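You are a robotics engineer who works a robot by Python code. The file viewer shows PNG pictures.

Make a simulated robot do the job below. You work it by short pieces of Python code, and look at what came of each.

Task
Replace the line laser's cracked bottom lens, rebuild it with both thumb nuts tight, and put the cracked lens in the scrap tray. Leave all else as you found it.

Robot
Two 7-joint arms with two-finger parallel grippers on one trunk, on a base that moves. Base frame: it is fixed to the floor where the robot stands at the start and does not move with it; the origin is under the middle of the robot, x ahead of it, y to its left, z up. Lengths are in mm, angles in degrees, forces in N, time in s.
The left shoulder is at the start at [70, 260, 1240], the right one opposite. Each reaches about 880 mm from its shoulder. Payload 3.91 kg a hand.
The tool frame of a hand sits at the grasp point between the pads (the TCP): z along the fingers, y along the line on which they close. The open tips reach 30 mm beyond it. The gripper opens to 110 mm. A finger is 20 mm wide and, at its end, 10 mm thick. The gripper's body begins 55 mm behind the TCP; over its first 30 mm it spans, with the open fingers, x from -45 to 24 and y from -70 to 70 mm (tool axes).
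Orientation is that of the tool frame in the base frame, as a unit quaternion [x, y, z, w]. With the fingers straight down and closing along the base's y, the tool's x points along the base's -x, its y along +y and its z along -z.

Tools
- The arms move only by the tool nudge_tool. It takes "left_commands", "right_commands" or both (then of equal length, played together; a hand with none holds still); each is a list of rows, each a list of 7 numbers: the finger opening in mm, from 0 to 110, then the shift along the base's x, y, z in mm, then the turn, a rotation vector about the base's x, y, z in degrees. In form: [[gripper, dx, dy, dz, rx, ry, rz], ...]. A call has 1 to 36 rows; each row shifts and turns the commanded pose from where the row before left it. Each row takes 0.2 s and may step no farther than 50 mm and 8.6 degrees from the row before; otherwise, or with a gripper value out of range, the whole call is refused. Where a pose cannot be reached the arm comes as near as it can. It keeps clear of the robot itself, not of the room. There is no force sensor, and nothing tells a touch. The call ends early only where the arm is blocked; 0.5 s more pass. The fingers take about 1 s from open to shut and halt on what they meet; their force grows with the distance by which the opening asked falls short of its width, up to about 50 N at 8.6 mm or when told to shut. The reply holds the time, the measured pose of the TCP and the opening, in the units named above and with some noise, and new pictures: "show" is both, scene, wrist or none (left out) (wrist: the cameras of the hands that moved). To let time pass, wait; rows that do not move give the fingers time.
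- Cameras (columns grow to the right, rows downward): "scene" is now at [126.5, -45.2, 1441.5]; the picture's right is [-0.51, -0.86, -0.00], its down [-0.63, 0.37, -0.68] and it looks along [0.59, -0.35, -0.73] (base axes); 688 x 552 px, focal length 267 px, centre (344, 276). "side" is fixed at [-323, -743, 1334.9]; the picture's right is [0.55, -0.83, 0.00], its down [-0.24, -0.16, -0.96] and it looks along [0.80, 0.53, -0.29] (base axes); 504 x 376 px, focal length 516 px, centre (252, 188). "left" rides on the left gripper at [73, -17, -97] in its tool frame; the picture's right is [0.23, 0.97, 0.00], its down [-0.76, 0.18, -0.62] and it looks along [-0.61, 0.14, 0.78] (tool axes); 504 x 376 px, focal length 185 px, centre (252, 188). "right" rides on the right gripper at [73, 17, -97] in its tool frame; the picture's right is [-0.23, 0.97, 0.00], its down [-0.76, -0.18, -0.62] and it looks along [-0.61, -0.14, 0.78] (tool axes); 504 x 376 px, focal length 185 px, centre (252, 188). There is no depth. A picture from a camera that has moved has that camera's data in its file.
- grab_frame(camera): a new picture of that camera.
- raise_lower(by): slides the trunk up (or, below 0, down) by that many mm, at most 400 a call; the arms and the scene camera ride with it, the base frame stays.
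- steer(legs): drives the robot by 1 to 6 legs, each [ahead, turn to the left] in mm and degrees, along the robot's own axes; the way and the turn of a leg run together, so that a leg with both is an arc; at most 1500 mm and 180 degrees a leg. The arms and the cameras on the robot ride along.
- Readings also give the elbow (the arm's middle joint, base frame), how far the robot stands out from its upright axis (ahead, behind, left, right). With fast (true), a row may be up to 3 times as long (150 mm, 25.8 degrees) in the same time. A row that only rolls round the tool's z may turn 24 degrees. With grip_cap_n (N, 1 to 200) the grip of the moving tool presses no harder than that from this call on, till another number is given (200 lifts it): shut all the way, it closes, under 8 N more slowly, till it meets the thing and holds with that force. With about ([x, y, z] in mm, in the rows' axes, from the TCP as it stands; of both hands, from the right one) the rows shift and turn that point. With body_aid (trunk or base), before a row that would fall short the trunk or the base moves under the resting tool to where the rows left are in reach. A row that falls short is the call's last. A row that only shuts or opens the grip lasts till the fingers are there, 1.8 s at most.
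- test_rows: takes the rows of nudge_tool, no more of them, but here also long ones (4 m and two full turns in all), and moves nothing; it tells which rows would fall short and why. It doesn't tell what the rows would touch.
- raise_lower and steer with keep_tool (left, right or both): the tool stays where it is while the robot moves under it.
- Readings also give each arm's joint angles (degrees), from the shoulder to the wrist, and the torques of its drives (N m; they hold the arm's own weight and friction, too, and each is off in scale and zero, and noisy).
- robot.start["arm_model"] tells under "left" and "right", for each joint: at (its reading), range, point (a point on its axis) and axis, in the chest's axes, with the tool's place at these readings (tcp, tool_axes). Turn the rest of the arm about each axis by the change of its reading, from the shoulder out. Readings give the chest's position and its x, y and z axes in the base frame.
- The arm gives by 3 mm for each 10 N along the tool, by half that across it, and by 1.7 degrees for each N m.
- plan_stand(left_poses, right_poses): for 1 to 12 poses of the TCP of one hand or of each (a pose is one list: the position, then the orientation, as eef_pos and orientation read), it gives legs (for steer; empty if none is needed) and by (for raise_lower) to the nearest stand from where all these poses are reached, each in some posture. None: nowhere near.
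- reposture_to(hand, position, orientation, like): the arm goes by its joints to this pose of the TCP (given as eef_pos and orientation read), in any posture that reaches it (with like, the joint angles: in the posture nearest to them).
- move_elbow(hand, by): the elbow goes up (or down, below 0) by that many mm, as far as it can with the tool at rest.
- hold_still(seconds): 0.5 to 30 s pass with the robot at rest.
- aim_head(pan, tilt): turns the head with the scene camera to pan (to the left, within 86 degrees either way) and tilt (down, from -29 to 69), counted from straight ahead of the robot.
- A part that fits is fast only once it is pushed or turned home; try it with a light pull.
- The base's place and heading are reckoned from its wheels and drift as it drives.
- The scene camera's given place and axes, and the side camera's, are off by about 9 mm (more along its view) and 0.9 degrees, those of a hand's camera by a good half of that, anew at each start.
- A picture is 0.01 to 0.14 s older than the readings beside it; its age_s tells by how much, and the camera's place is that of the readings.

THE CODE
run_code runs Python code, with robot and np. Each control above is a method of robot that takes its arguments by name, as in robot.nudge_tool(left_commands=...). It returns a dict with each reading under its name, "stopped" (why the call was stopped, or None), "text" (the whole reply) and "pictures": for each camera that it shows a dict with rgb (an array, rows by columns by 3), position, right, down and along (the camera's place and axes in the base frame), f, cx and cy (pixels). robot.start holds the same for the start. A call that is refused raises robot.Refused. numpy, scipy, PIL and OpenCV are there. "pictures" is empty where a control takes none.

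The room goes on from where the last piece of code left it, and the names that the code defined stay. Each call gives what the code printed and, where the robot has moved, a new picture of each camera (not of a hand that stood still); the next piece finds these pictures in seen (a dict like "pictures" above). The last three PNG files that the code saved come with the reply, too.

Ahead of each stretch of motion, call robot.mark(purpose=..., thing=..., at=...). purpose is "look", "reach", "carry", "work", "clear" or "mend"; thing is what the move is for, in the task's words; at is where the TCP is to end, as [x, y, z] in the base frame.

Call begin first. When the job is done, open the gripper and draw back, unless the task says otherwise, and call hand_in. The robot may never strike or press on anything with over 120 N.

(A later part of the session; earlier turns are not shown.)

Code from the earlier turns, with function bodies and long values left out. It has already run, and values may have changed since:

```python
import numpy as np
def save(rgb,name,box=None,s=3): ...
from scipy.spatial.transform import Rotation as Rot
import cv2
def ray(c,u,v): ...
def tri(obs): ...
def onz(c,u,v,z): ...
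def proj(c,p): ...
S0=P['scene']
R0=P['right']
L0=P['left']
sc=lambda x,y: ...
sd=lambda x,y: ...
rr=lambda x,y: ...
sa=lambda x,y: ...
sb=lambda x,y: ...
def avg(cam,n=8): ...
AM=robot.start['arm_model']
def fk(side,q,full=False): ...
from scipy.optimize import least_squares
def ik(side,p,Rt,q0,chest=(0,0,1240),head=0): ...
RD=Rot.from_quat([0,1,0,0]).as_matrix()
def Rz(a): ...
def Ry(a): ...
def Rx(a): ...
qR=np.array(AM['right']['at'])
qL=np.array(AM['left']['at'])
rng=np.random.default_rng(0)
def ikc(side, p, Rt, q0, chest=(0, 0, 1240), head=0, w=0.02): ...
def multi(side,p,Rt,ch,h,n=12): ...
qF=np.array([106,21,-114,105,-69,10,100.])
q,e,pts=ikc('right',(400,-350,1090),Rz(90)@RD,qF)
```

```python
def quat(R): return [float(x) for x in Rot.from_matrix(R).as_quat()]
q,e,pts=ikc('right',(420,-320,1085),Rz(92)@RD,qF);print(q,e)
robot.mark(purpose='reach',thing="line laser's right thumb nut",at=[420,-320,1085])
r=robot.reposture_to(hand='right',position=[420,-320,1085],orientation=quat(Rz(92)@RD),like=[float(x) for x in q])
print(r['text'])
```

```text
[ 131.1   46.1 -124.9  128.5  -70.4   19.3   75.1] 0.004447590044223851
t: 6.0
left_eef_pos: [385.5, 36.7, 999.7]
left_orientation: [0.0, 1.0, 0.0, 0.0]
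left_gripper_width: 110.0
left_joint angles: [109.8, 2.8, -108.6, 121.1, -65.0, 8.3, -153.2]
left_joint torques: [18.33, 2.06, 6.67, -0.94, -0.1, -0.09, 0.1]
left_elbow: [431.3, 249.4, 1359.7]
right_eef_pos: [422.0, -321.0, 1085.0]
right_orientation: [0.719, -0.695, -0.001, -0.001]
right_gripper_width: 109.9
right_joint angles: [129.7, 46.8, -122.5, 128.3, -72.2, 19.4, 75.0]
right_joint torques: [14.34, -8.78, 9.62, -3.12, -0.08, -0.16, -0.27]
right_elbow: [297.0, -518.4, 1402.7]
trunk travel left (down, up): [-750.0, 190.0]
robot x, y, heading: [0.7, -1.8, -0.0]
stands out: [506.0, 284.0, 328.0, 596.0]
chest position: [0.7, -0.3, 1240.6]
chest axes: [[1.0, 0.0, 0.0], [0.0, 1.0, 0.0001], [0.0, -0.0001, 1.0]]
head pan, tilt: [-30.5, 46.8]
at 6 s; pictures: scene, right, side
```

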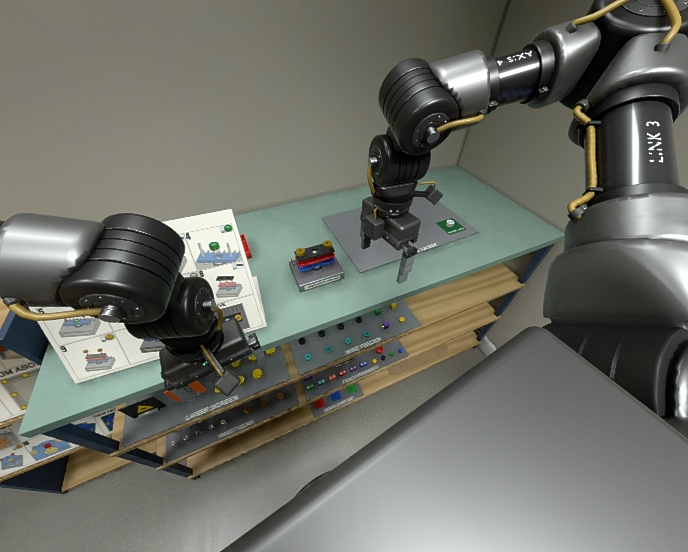

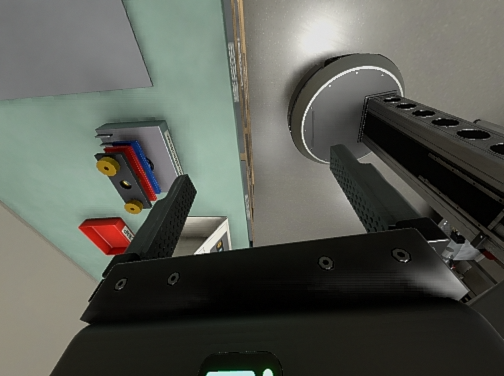

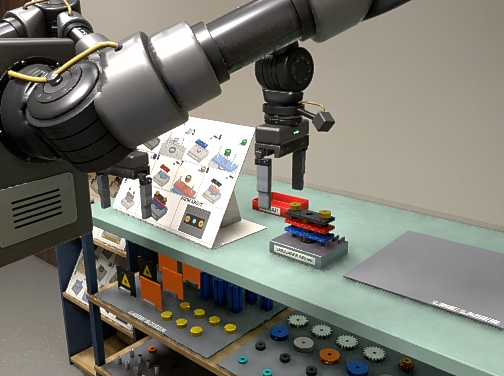

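```python
R2=avg('right',6);S2=avg('scene',6);D2=avg('side',6)
save(R2['rgb'],'a.png',(70,105,200,265),8)
save(D2['rgb'],'b.png',(245,185,360,280),11)
save(S2['rgb'],'c.png',(400,200,490,260),12)
```

```text
at 6 s; pictures: a.png, b.png, c.png
```

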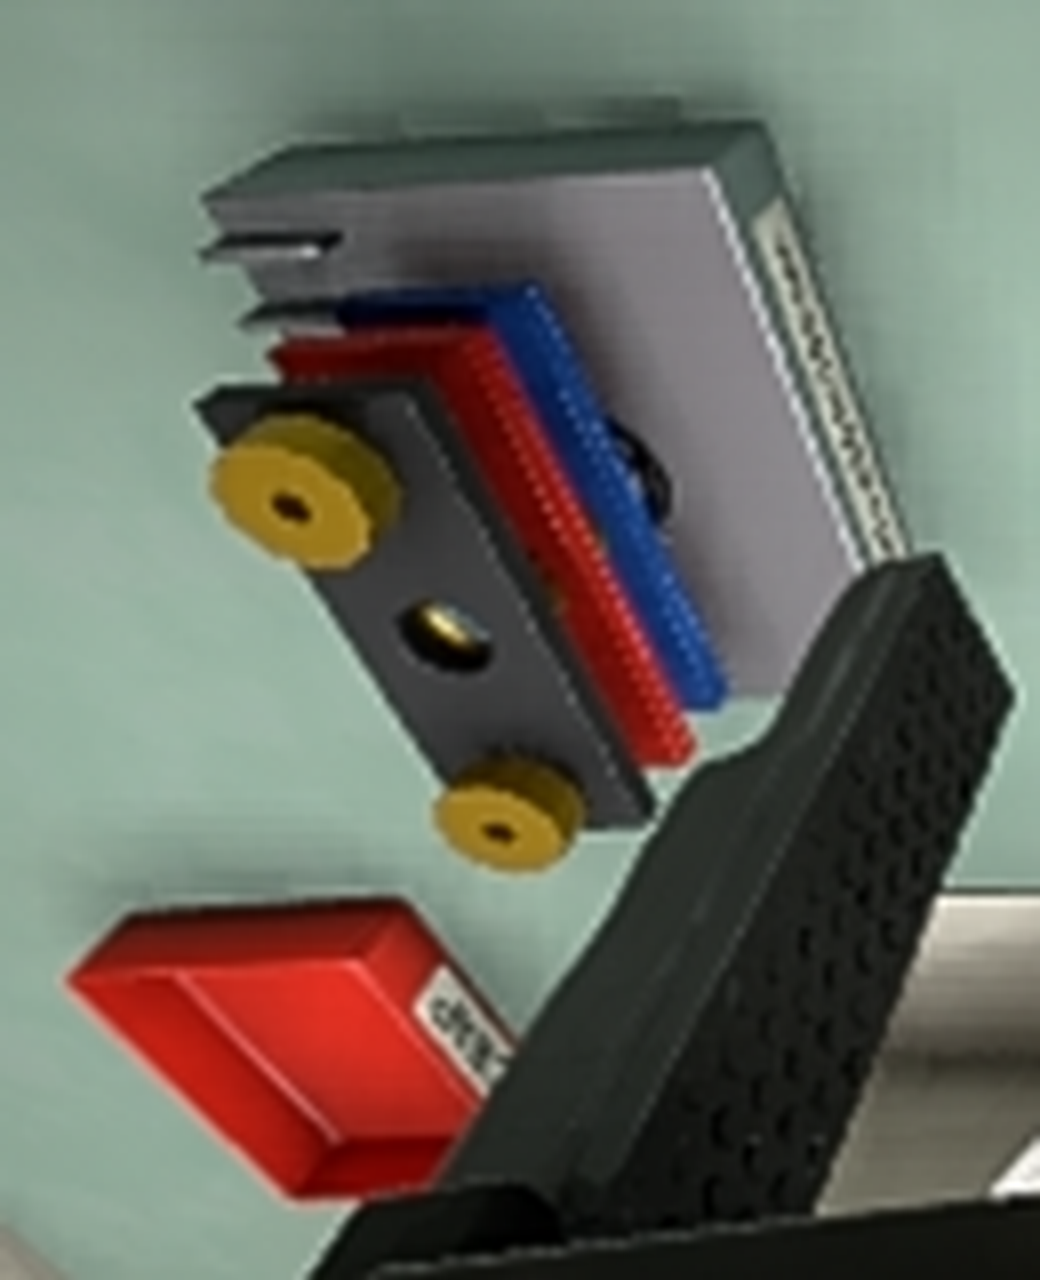

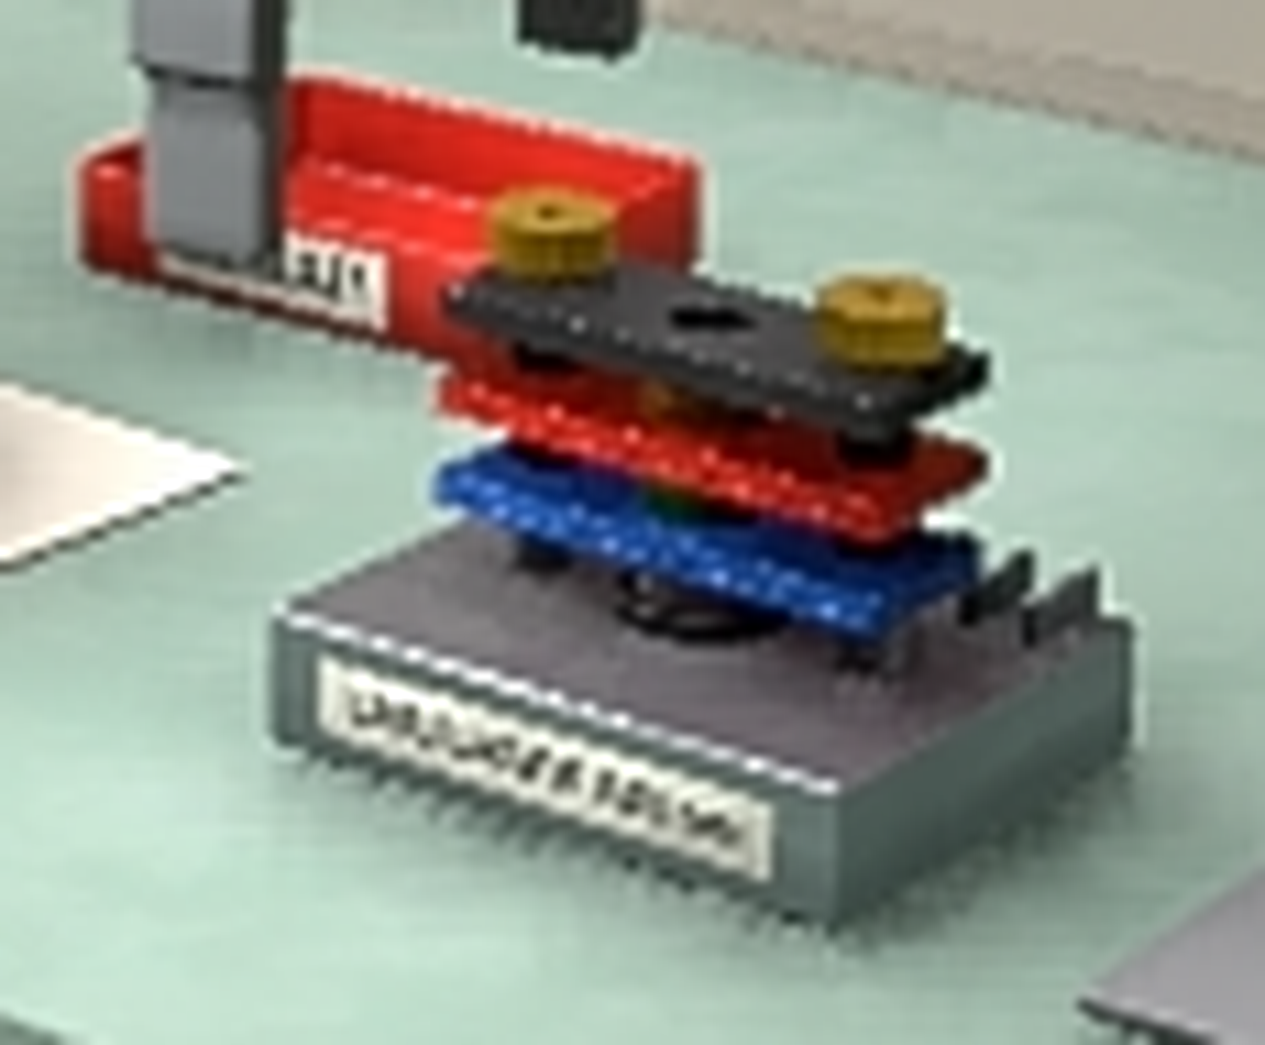

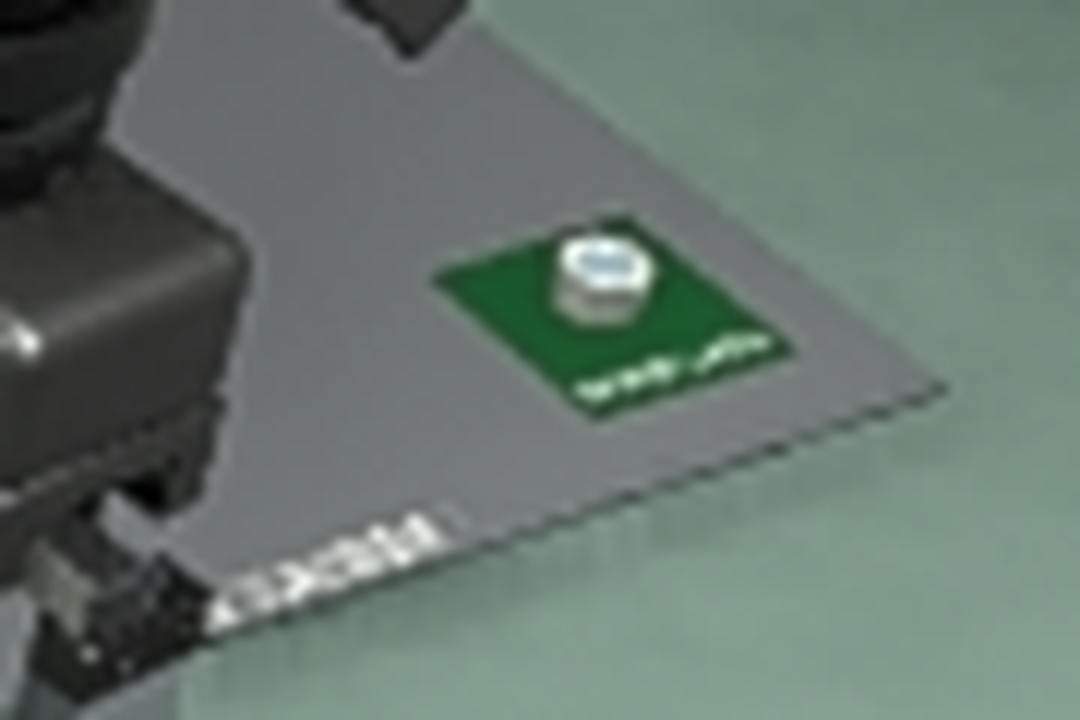

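```python
print('spare',tri([(S2,400+607/12,200+262/12),rr(290,290)]),onz(S2,400+607/12,200+262/12,876))
robot.mark(purpose='reach',thing="line laser's right thumb nut",at=[500,-560,1085])
r=robot.steer(legs=[[0,-57.5],[224,0],[0,50.5]])
print(r['text'])
```

```text
spare (array([ 664.2, -851.1,  823.9]), [4.2, 4.2]) [ 618.6 -777.6  876. ]
t: 12.6
left_eef_pos: [504.2, -196.7, 1000.3]
left_orientation: [0.052, 0.999, 0.0, 0.0]
left_gripper_width: 110.0
left_joint angles: [109.9, 2.9, -108.5, 121.1, -65.0, 8.3, -153.2]
left_joint torques: [18.26, 1.74, 6.55, -1.38, -0.03, 0.0, 0.08]
left_elbow: [571.3, 12.2, 1359.1]
right_eef_pos: [502.8, -554.6, 1085.2]
right_orientation: [-0.681, 0.732, 0.002, -0.001]
right_gripper_width: 109.9
right_joint angles: [129.6, 46.8, -122.3, 128.4, -72.4, 19.5, 75.0]
right_joint torques: [15.04, -8.37, 9.77, -3.24, 0.0, -0.11, -0.28]
right_elbow: [360.0, -740.3, 1405.9]
trunk travel left (down, up): [-750.0, 190.0]
robot x, y, heading: [114.6, -193.9, -6.0]
stands out: [506.0, 284.0, 327.0, 597.0]
chest position: [117.2, -192.9, 1239.9]
chest axes: [[0.9945, -0.1052, -0.0001], [0.1052, 0.9945, 0.0006], [0.0, -0.0006, 1.0]]
head pan, tilt: [-30.5, 46.8]
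at 13 s; pictures: scene, right, left, side
```

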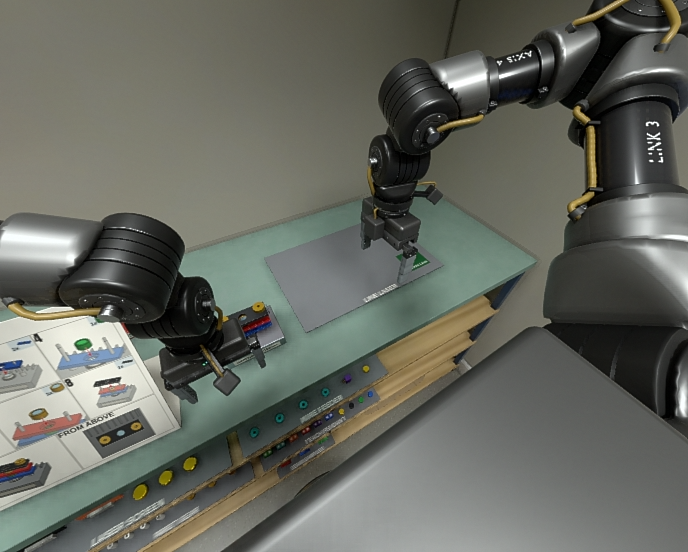

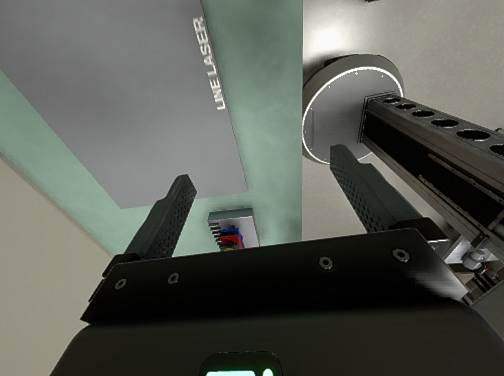

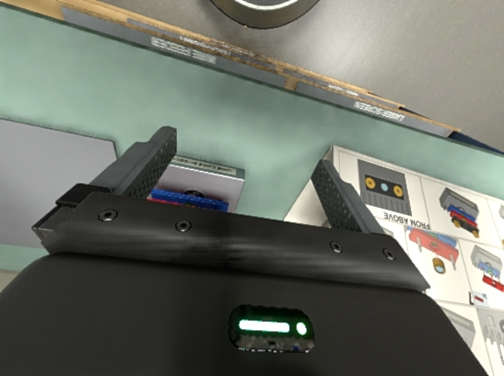

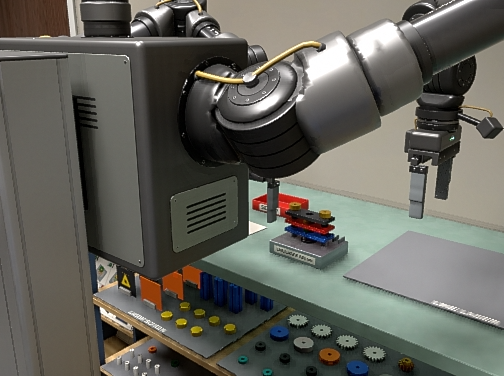

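```python
import time
last={'r':r}
def state(r=None):
    if r is None: r=robot.grab_frame(camera='side')
    return r
def pose(r,side):
    return np.array(r[side+'_eef_pos'],float),Rot.from_quat(r[side+'_orientation']).as_matrix()
g=robot.grab_frame(camera='side');print(g.keys())
CMD={s:list(pose(r,s))+[110.0] for s in ('left','right')}
def mkrows(side,wps,vmax=40,wmax=7.5,start=None):
    """wps: list of (pos,R,grip[,n]) absolute; straight rows between them"""
    p,R,g=start if start is not None else CMD[side]
    rows=[]
    for w in wps:
        p1=np.array(w[0],float) if w[0] is not None else p; R1=w[1] if w[1] is not None else R; g1=w[2] if w[2] is not None else g
        rv=np.degrees(Rot.from_matrix(R1@R.T).as_rotvec())
        n=max(1,int(np.ceil(max(np.linalg.norm(p1-p)/vmax,np.linalg.norm(rv)/wmax))))
        if len(w)>3: n=max(n,w[3])
        for i in range(n): rows.append([float(g1)]+[float(x) for x in (p1-p)/n]+[float(x) for x in rv/n])
        p,R,g=p1,R1,g1
    return rows,[p,R,g]
for tp,pit in [((540,110,1030),38),((530,60,1030),35),((540,130,1040),40)]:
    rows,end=mkrows('left',[(tp,Rz(-9)@Ry(-pit)@RD,110)])
    print(robot.test_rows(left_commands=rows)['text'])
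    q,e,pts=ikc('left',tp,Rz(-9)@Ry(-pit)@RD,qL,(117,-193,1240),-6);print(q,e,pts[3])
```

```text
dict_keys(['stopped', 'text', 'taken', 'pictures'])
left hand would fall short: row 4, 5, 6, 7, 8 (row 4: joint 3, 4 at its end (1 is at the shoulder); short by 19.0 mm and 3.0 degrees; the last pose is in reach with the trunk moved by 150.0 mm; with body_aid the robot looks for a place from which the rows are in reach)
[ 128.8   37.  -147.   144.   -56.3  -32.7 -172. ] 69.25199797983625 [ 494.3  244.4 1415.8]
left hand would fall short: row 4, 5, 6, 7 (row 4: joint 4 at its end (1 is at the shoulder); short by 31.0 mm and 4.0 degrees; the last pose is in reach with the trunk moved by 150.0 mm; with body_aid the robot looks for a place from which the rows are in reach)
[ 130.8   29.6 -147.   144.   -48.5  -26.7 -172. ] 61.308724296881046 [ 502.3  201.7 1440.9]
left hand would fall short: row 4, 5, 6, 7, 8, 9 (row 4: joint 3, 4 at its end (1 is at the shoulder); short by 13.0 mm and 2.0 degrees; the last pose is in reach with the trunk moved by 150.0 mm; with body_aid the robot looks for a place from which the rows are in reach)
[ 130.5   39.9 -147.   144.   -59.1  -32.7 -172. ] 77.9331917337344 [ 482.1  261.8 1415.6]
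at 13 s; pictures: scene, side
```

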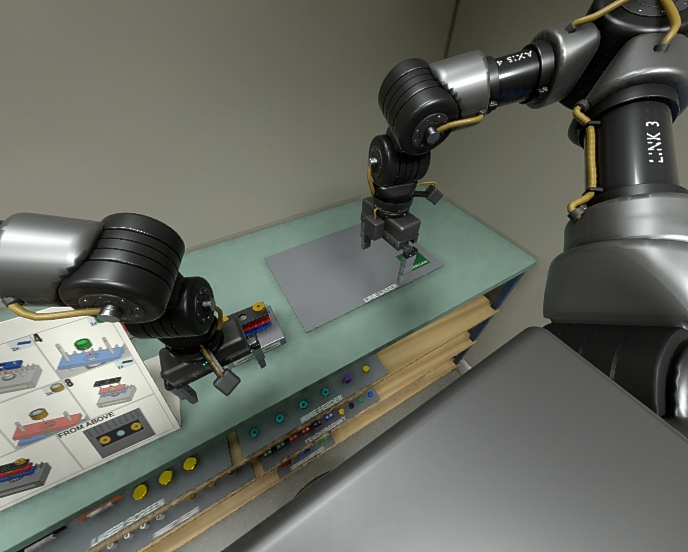

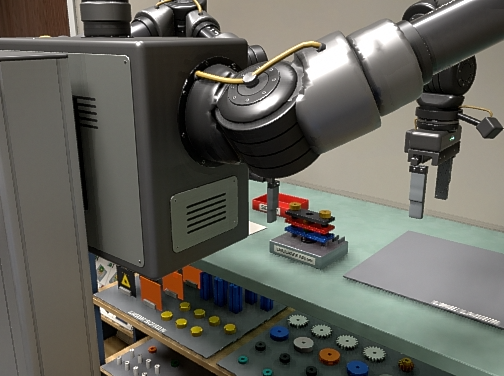

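```python
robot.mark(purpose='look',thing="line laser and its assembly card",at=[504,-197,1000])
r=robot.aim_head(pan=0,tilt=48)
S3=avg('scene',8)
save(S3['rgb'],'a.png',(60,170,320,400),5.5)
```

```text
at 14 s; pictures: scene, side, a.png
```

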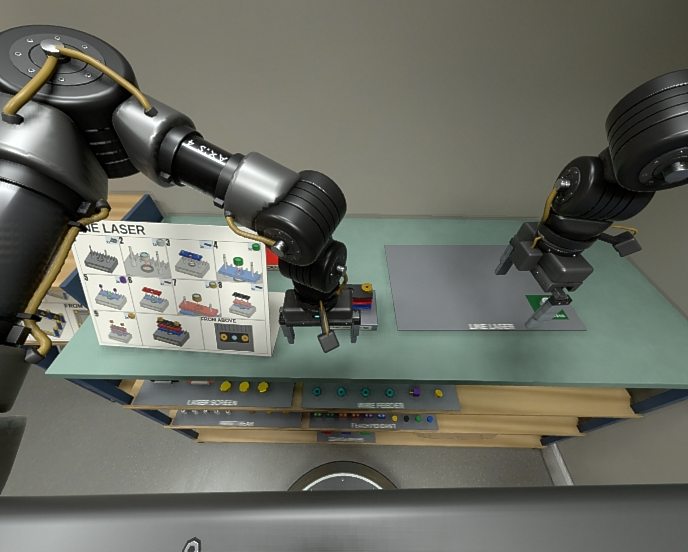

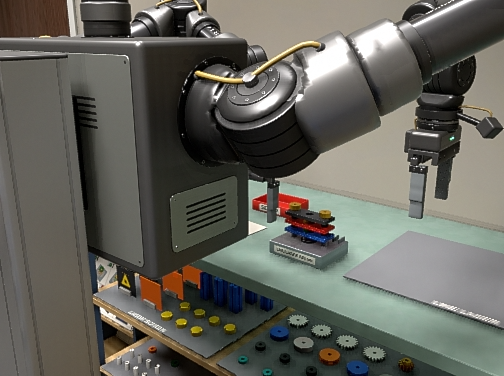

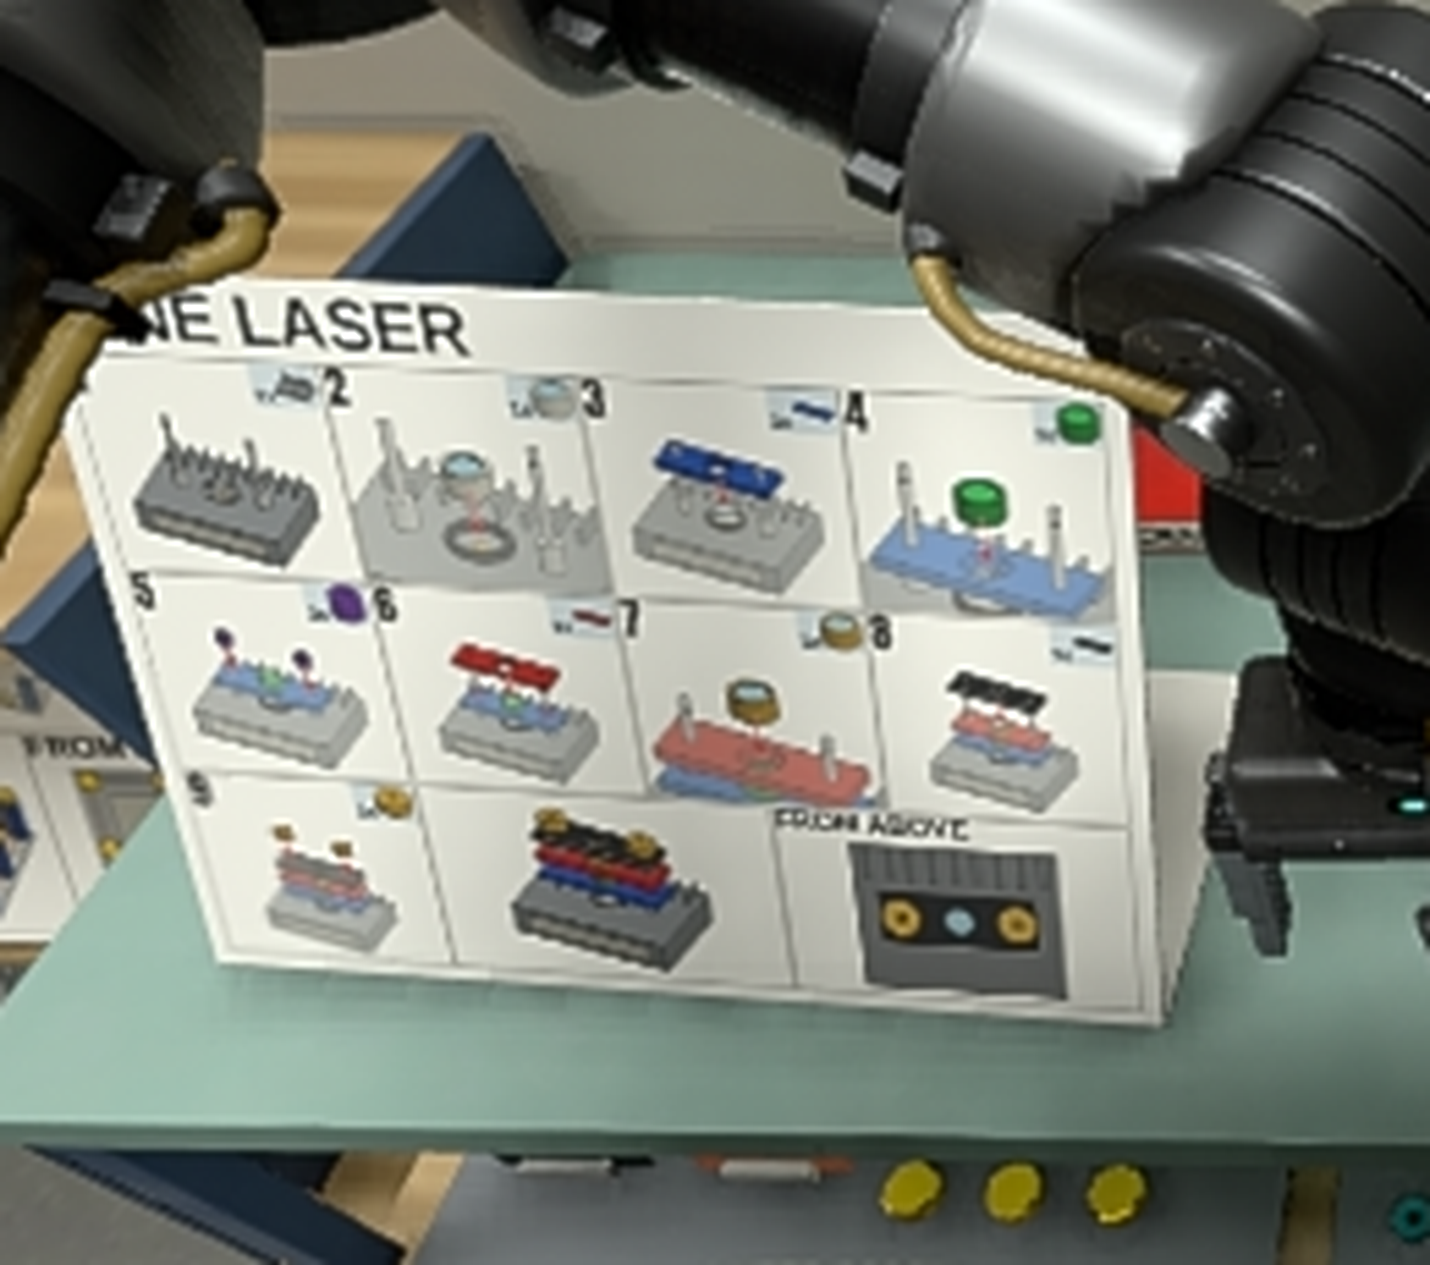

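```python
np.set_printoptions(precision=3,suppress=True)
for i in range(5):
    g=robot.grab_frame(camera='right');c=g['pictures']['right'];print(c['position'],c['along'],c['right'],c['age_s'])
print(g['text'],g['taken'])
def camtool(r,c,side='right'):
    p,R=pose(r,side);return R.T@(c['position']-p),R.T@c['right'],R.T@c['down'],R.T@c['along']
print(camtool(r,c));print(camtool(robot.start,R0))
print(r['right_eef_pos'],r['right_orientation'],r['right_joint angles'])
def fkw(r,side):
    t,R=fk(side,np.array(r[side+'_joint angles']));C=np.array(r['chest axes']).T
    return C@t+np.array(r['chest position']),C@R
print(fkw(r,'right')[0],fkw(r,'left')[0],r['left_eef_pos'])
```

```text
[ 479.7 -626.9 1181. ] [ 0.183  0.594 -0.783] [-0.955  0.298  0.003] 0.044
[ 479.7 -626.9 1181. ] [ 0.183  0.594 -0.783] [-0.955  0.298  0.003] 0.044
[ 479.7 -626.9 1181. ] [ 0.183  0.594 -0.783] [-0.955  0.298  0.003] 0.044
[ 479.7 -626.9 1181. ] [ 0.183  0.594 -0.783] [-0.955  0.298  0.003] 0.044
[ 479.7 -626.9 1181. ] [ 0.183  0.594 -0.783] [-0.955  0.298  0.003] 0.044
taken 
(array([ 73.749,  18.131, -95.716]), array([-0.228,  0.974,  0.002]), array([-0.763, -0.178, -0.622]), array([-0.605, -0.143,  0.783]))
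(array([ 70.808,  16.892, -95.808]), array([-0.229,  0.974,  0.001]), array([-0.762, -0.178, -0.623]), array([-0.606, -0.143,  0.782]))
[502.7, -554.5, 1085.3] [-0.681, 0.732, 0.002, -0.001] [129.6, 46.8, -122.3, 128.3, -72.4, 19.5, 75.0]
[ 501.236 -555.042 1085.476] [ 504.36  -196.322 1000.868] [504.3, -196.5, 1000.2]
at 14 s; pictures: none, as the robot has not moved
```

```python
np.set_printoptions(precision=1,suppress=True)
CMD={s:list(pose(r,s))+[110.0] for s in ('left','right')}
VIEWS={}
def yaw_of(R): 
    M=R@RD.T; return np.degrees(np.arctan2(M[1,0],M[0,0]))
def tilt_of(R):
    return np.degrees(np.array([R[1,2],-R[0,2]]))  # rotation about base x,y from straight down
def rep(r,sides=('right',)):
    for s in sides:
        p,R=pose(r,s)
        print(f"t={r['t']} {s} p={p} d={p-CMD[s][0]} yaw={yaw_of(R):.1f} dyaw={np.degrees(Rot.from_matrix(R@CMD[s][1].T).as_rotvec())} w={r[s+'_gripper_width']} q={r[s+'_joint angles']} tq={r[s+'_joint torques']} stop={r['stopped']}")
def go(right=None,left=None,vmax=40,wmax=7.5,quiet=False,**kw):
    global r
    a={};ends={}
    for s,w in (('right',right),('left',left)):
        if w is not None: a[s],ends[s]=mkrows(s,w,vmax,wmax)
    n=max(len(x) for x in a.values())
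    for s in a: a[s]+= [[ends[s][2],0,0,0,0,0,0]]*(n-len(a[s]))
    r=robot.nudge_tool(**{s+'_commands':a[s] for s in a},**kw)
    for s in a: CMD[s]=ends[s]
    if not quiet or r['stopped']: rep(r,tuple(a))
    if r['stopped']: print(r['text'])
    return r
def view(name,cam='right',n=5):
    c=avg(cam,n)
    if cam in('left','right'):
        c['p'],c['R']=pose(r,cam);c['w']=r[cam+'_gripper_width']
    VIEWS[name]=c;return c
def Y(a): return Rz(a)@RD
view('v0')
wr=[((615,-335,1065),Y(72),60,8)];wl=[((500,-5,1010),Y(-6),110,7)]
print(robot.test_rows(right_commands=mkrows('right',wr)[0])['text'],robot.test_rows(left_commands=mkrows('left',wl)[0])['text'])
robot.mark(purpose='reach',thing="line laser's right thumb nut",at=[615,-335,1065])
go(right=wr,left=wl)
c=view('v1');save(c['rgb'],'a.png',None,3)
```

```text
every row is in reach every row is in reach
t=16.6 right p=[ 617.  -336.  1064.5] d=[ 2.  -1.  -0.5] yaw=72.3 dyaw=[-0.2  0.1  0.3] w=59.2 q=[116.9, 10.4, -114.1, 100.0, -67.0, 22.8, 100.3] tq=[19.91, 0.47, 9.71, -4.51, -0.02, -0.01, -0.31] stop=None
t=16.6 left p=[ 500.    -2.5 1009.4] d=[ 0.   2.5 -0.6] yaw=-6.0 dyaw=[0. 0. 0.] w=110.0 q=[114.4, 33.6, -115.0, 142.7, -67.6, 3.9, -164.5] tq=[15.37, -0.83, 5.51, -1.35, -0.19, -0.17, 0.08] stop=None
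at 17 s; pictures: scene, right, left, side, a.png
```

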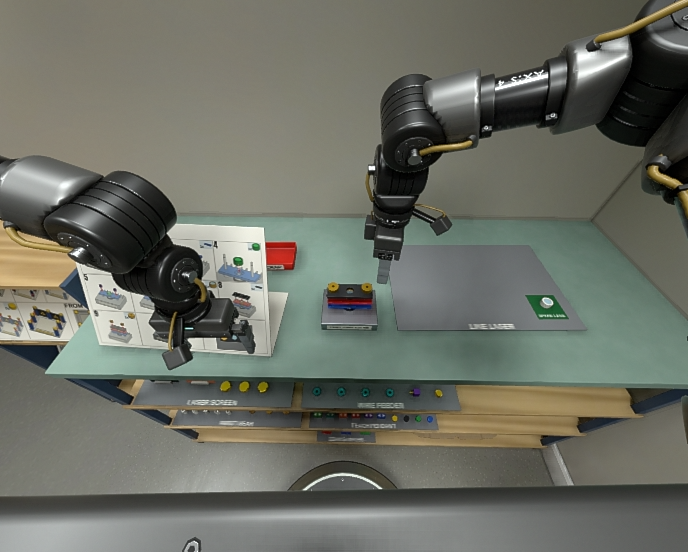

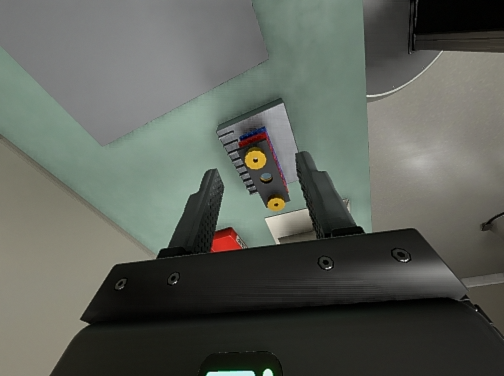

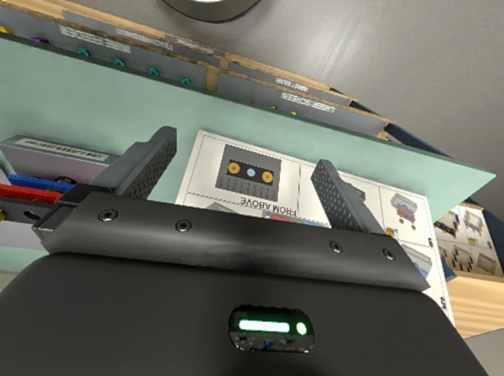

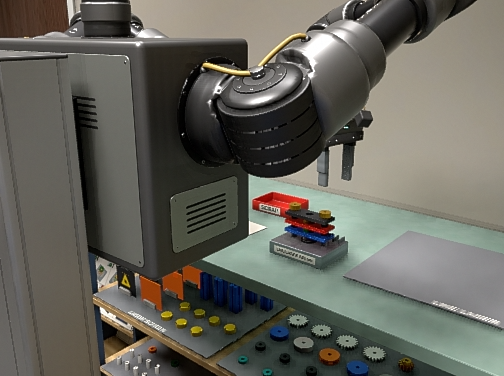

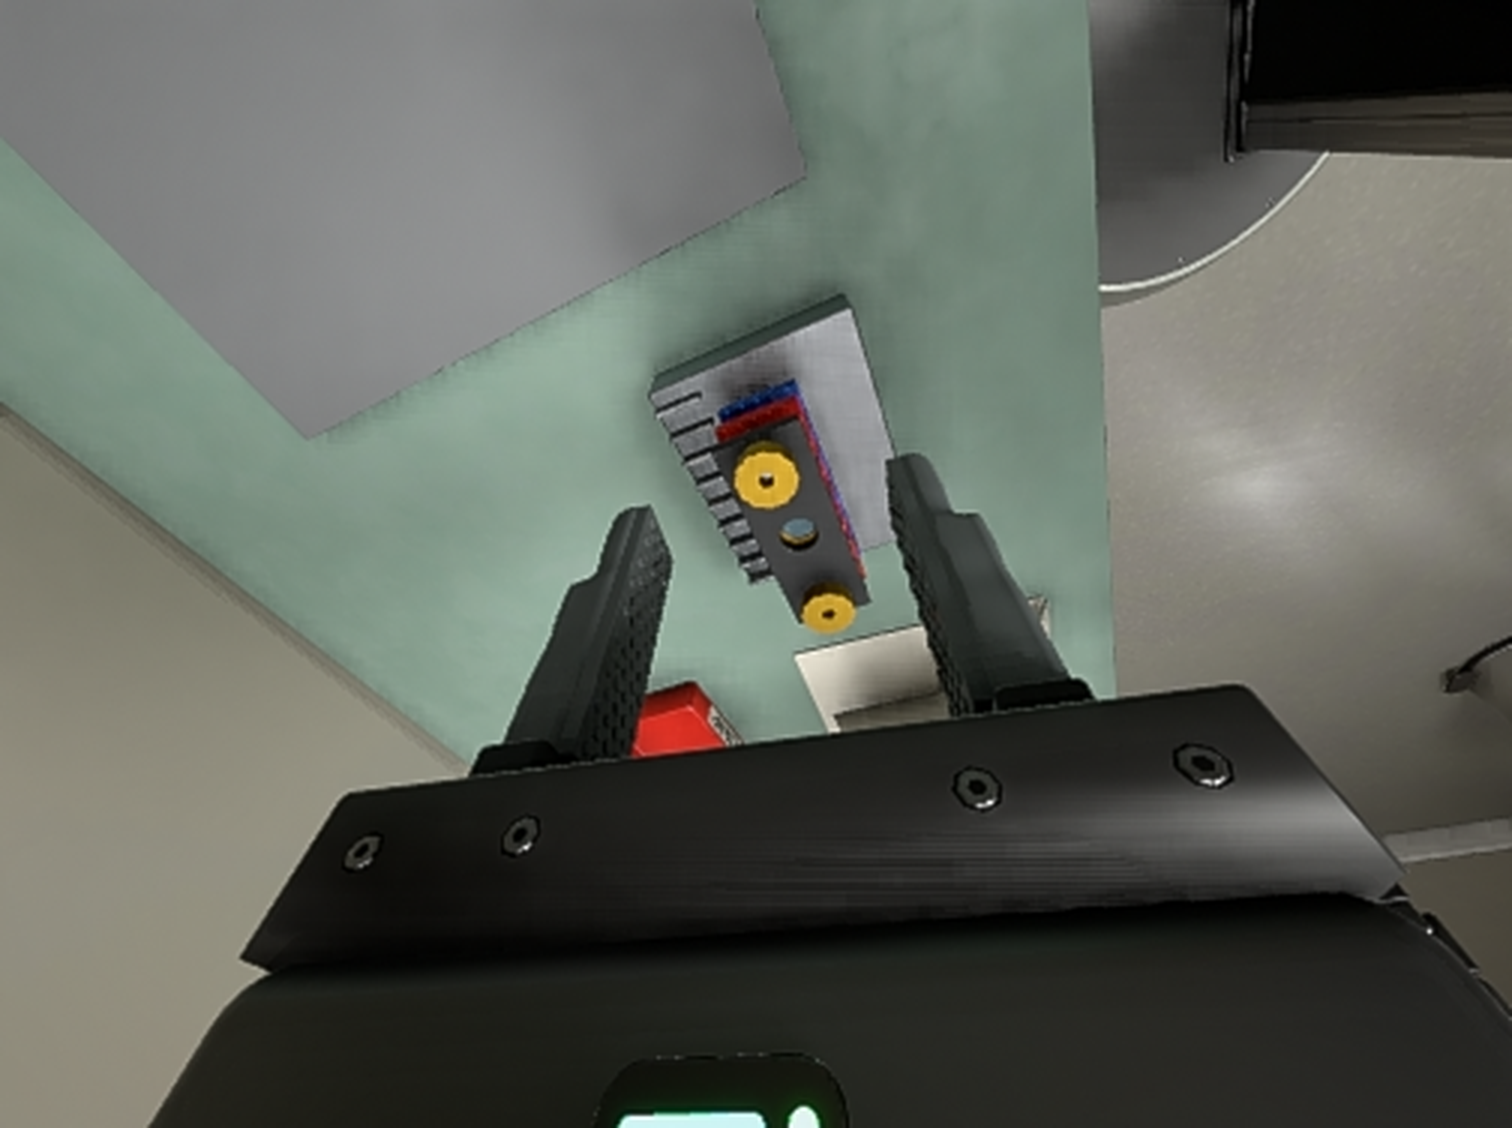

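```python
S4=avg('scene',6)
save(c['rgb'],'a.png',(205,90,315,220),9)
save(S4['rgb'],'b.png',(310,270,390,340),12)
def yellow_blobs(c,minarea=15):
    im=c['rgb'].astype(float)
    m=((im[...,0]>110)&(im[...,0]-im[...,2]>70)&(im[...,1]>0.55*im[...,0])).astype(np.uint8)
    n,l,st,ce=cv2.connectedComponentsWithStats(m)
    return [(ce[i]+0.5,st[i]) for i in range(1,n) if st[i,4]>minarea]
print(yellow_blobs(c))
print(tri([(c,766/3,481/3),(S4,366.5,286.3)]),tri([(c,828/3,613/3),(S4,333.5,286)]))
print(camtool(r,c))
```

```text
[(array([255.5, 160. ]), array([245, 150,  21,  20, 300], dtype=int32)), (array([276.3, 204.4]), array([267, 198,  18,  13, 171], dtype=int32))]
(array([ 633.7, -300.7,  969.7]), [3.1, 3.1]) (array([ 643.4, -225.1,  970.1]), [1.9, 1.9])
(array([ 72.6,  18.4, -96. ]), array([-0.2,  1. ,  0. ]), array([-0.8, -0.2, -0.6]), array([-0.6, -0.1,  0.8]))
at 17 s; pictures: a.png, b.png
```

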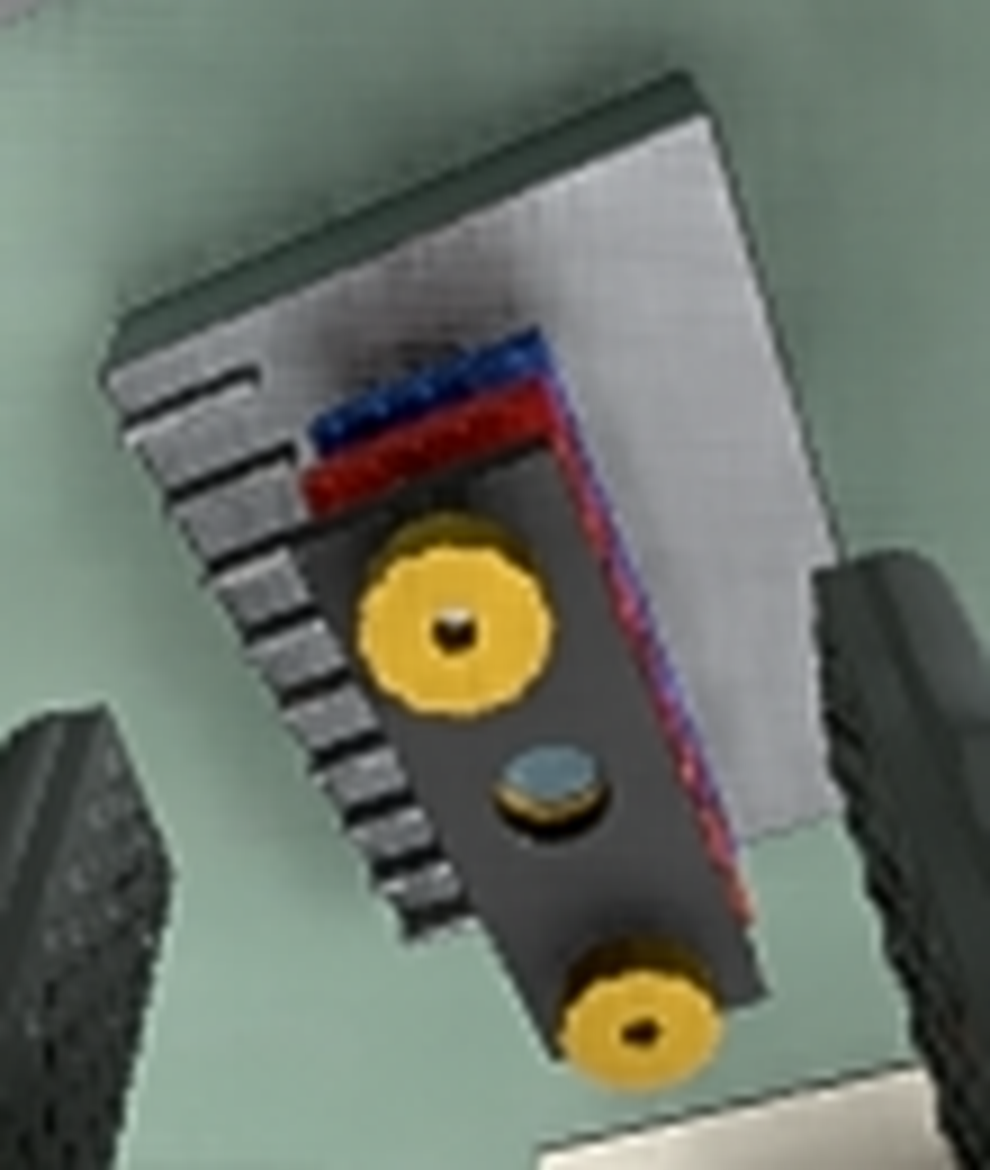

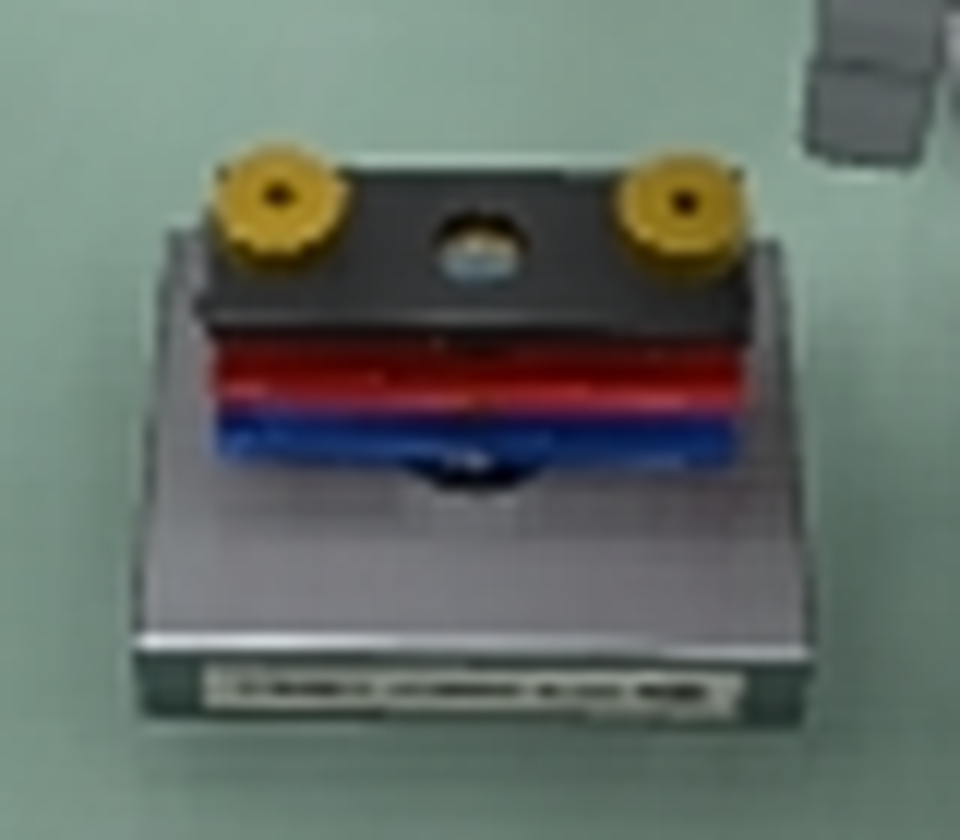

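```python
robot.mark(purpose='reach',thing="line laser's right thumb nut",at=[634,-301,1012])
go(right=[((628,-307,1035),Y(36),46,5)])
c2=view('v2')
go(right=[((633,-300,1012),Y(4),46,5)])
c3=view('v3')
save(c2['rgb'],'a.png',(170,70,370,240),7);save(c3['rgb'],'b.png',(170,70,370,240),7)
```

```text
t=18.2 right p=[ 626.7 -307.2 1034.8] d=[-1.3 -0.2 -0.2] yaw=35.9 dyaw=[-0.2 -0.1 -0.1] w=45.5 q=[111.1, 6.3, -111.4, 94.5, -69.8, 19.2, 135.7] tq=[21.43, 2.23, 10.42, -3.22, 0.06, -0.16, -0.33] stop=None
t=19.7 right p=[ 633.5 -301.3 1010.3] d=[ 0.5 -1.3 -1.7] yaw=3.9 dyaw=[-0.2 -0.  -0.1] w=45.5 q=[105.5, 5.8, -107.8, 91.2, -73.6, 15.2, 165.1] tq=[21.49, 0.71, 10.44, -3.23, 0.07, -0.15, -0.31] stop=None
at 20 s; pictures: scene, right, side, a.png, b.png
```

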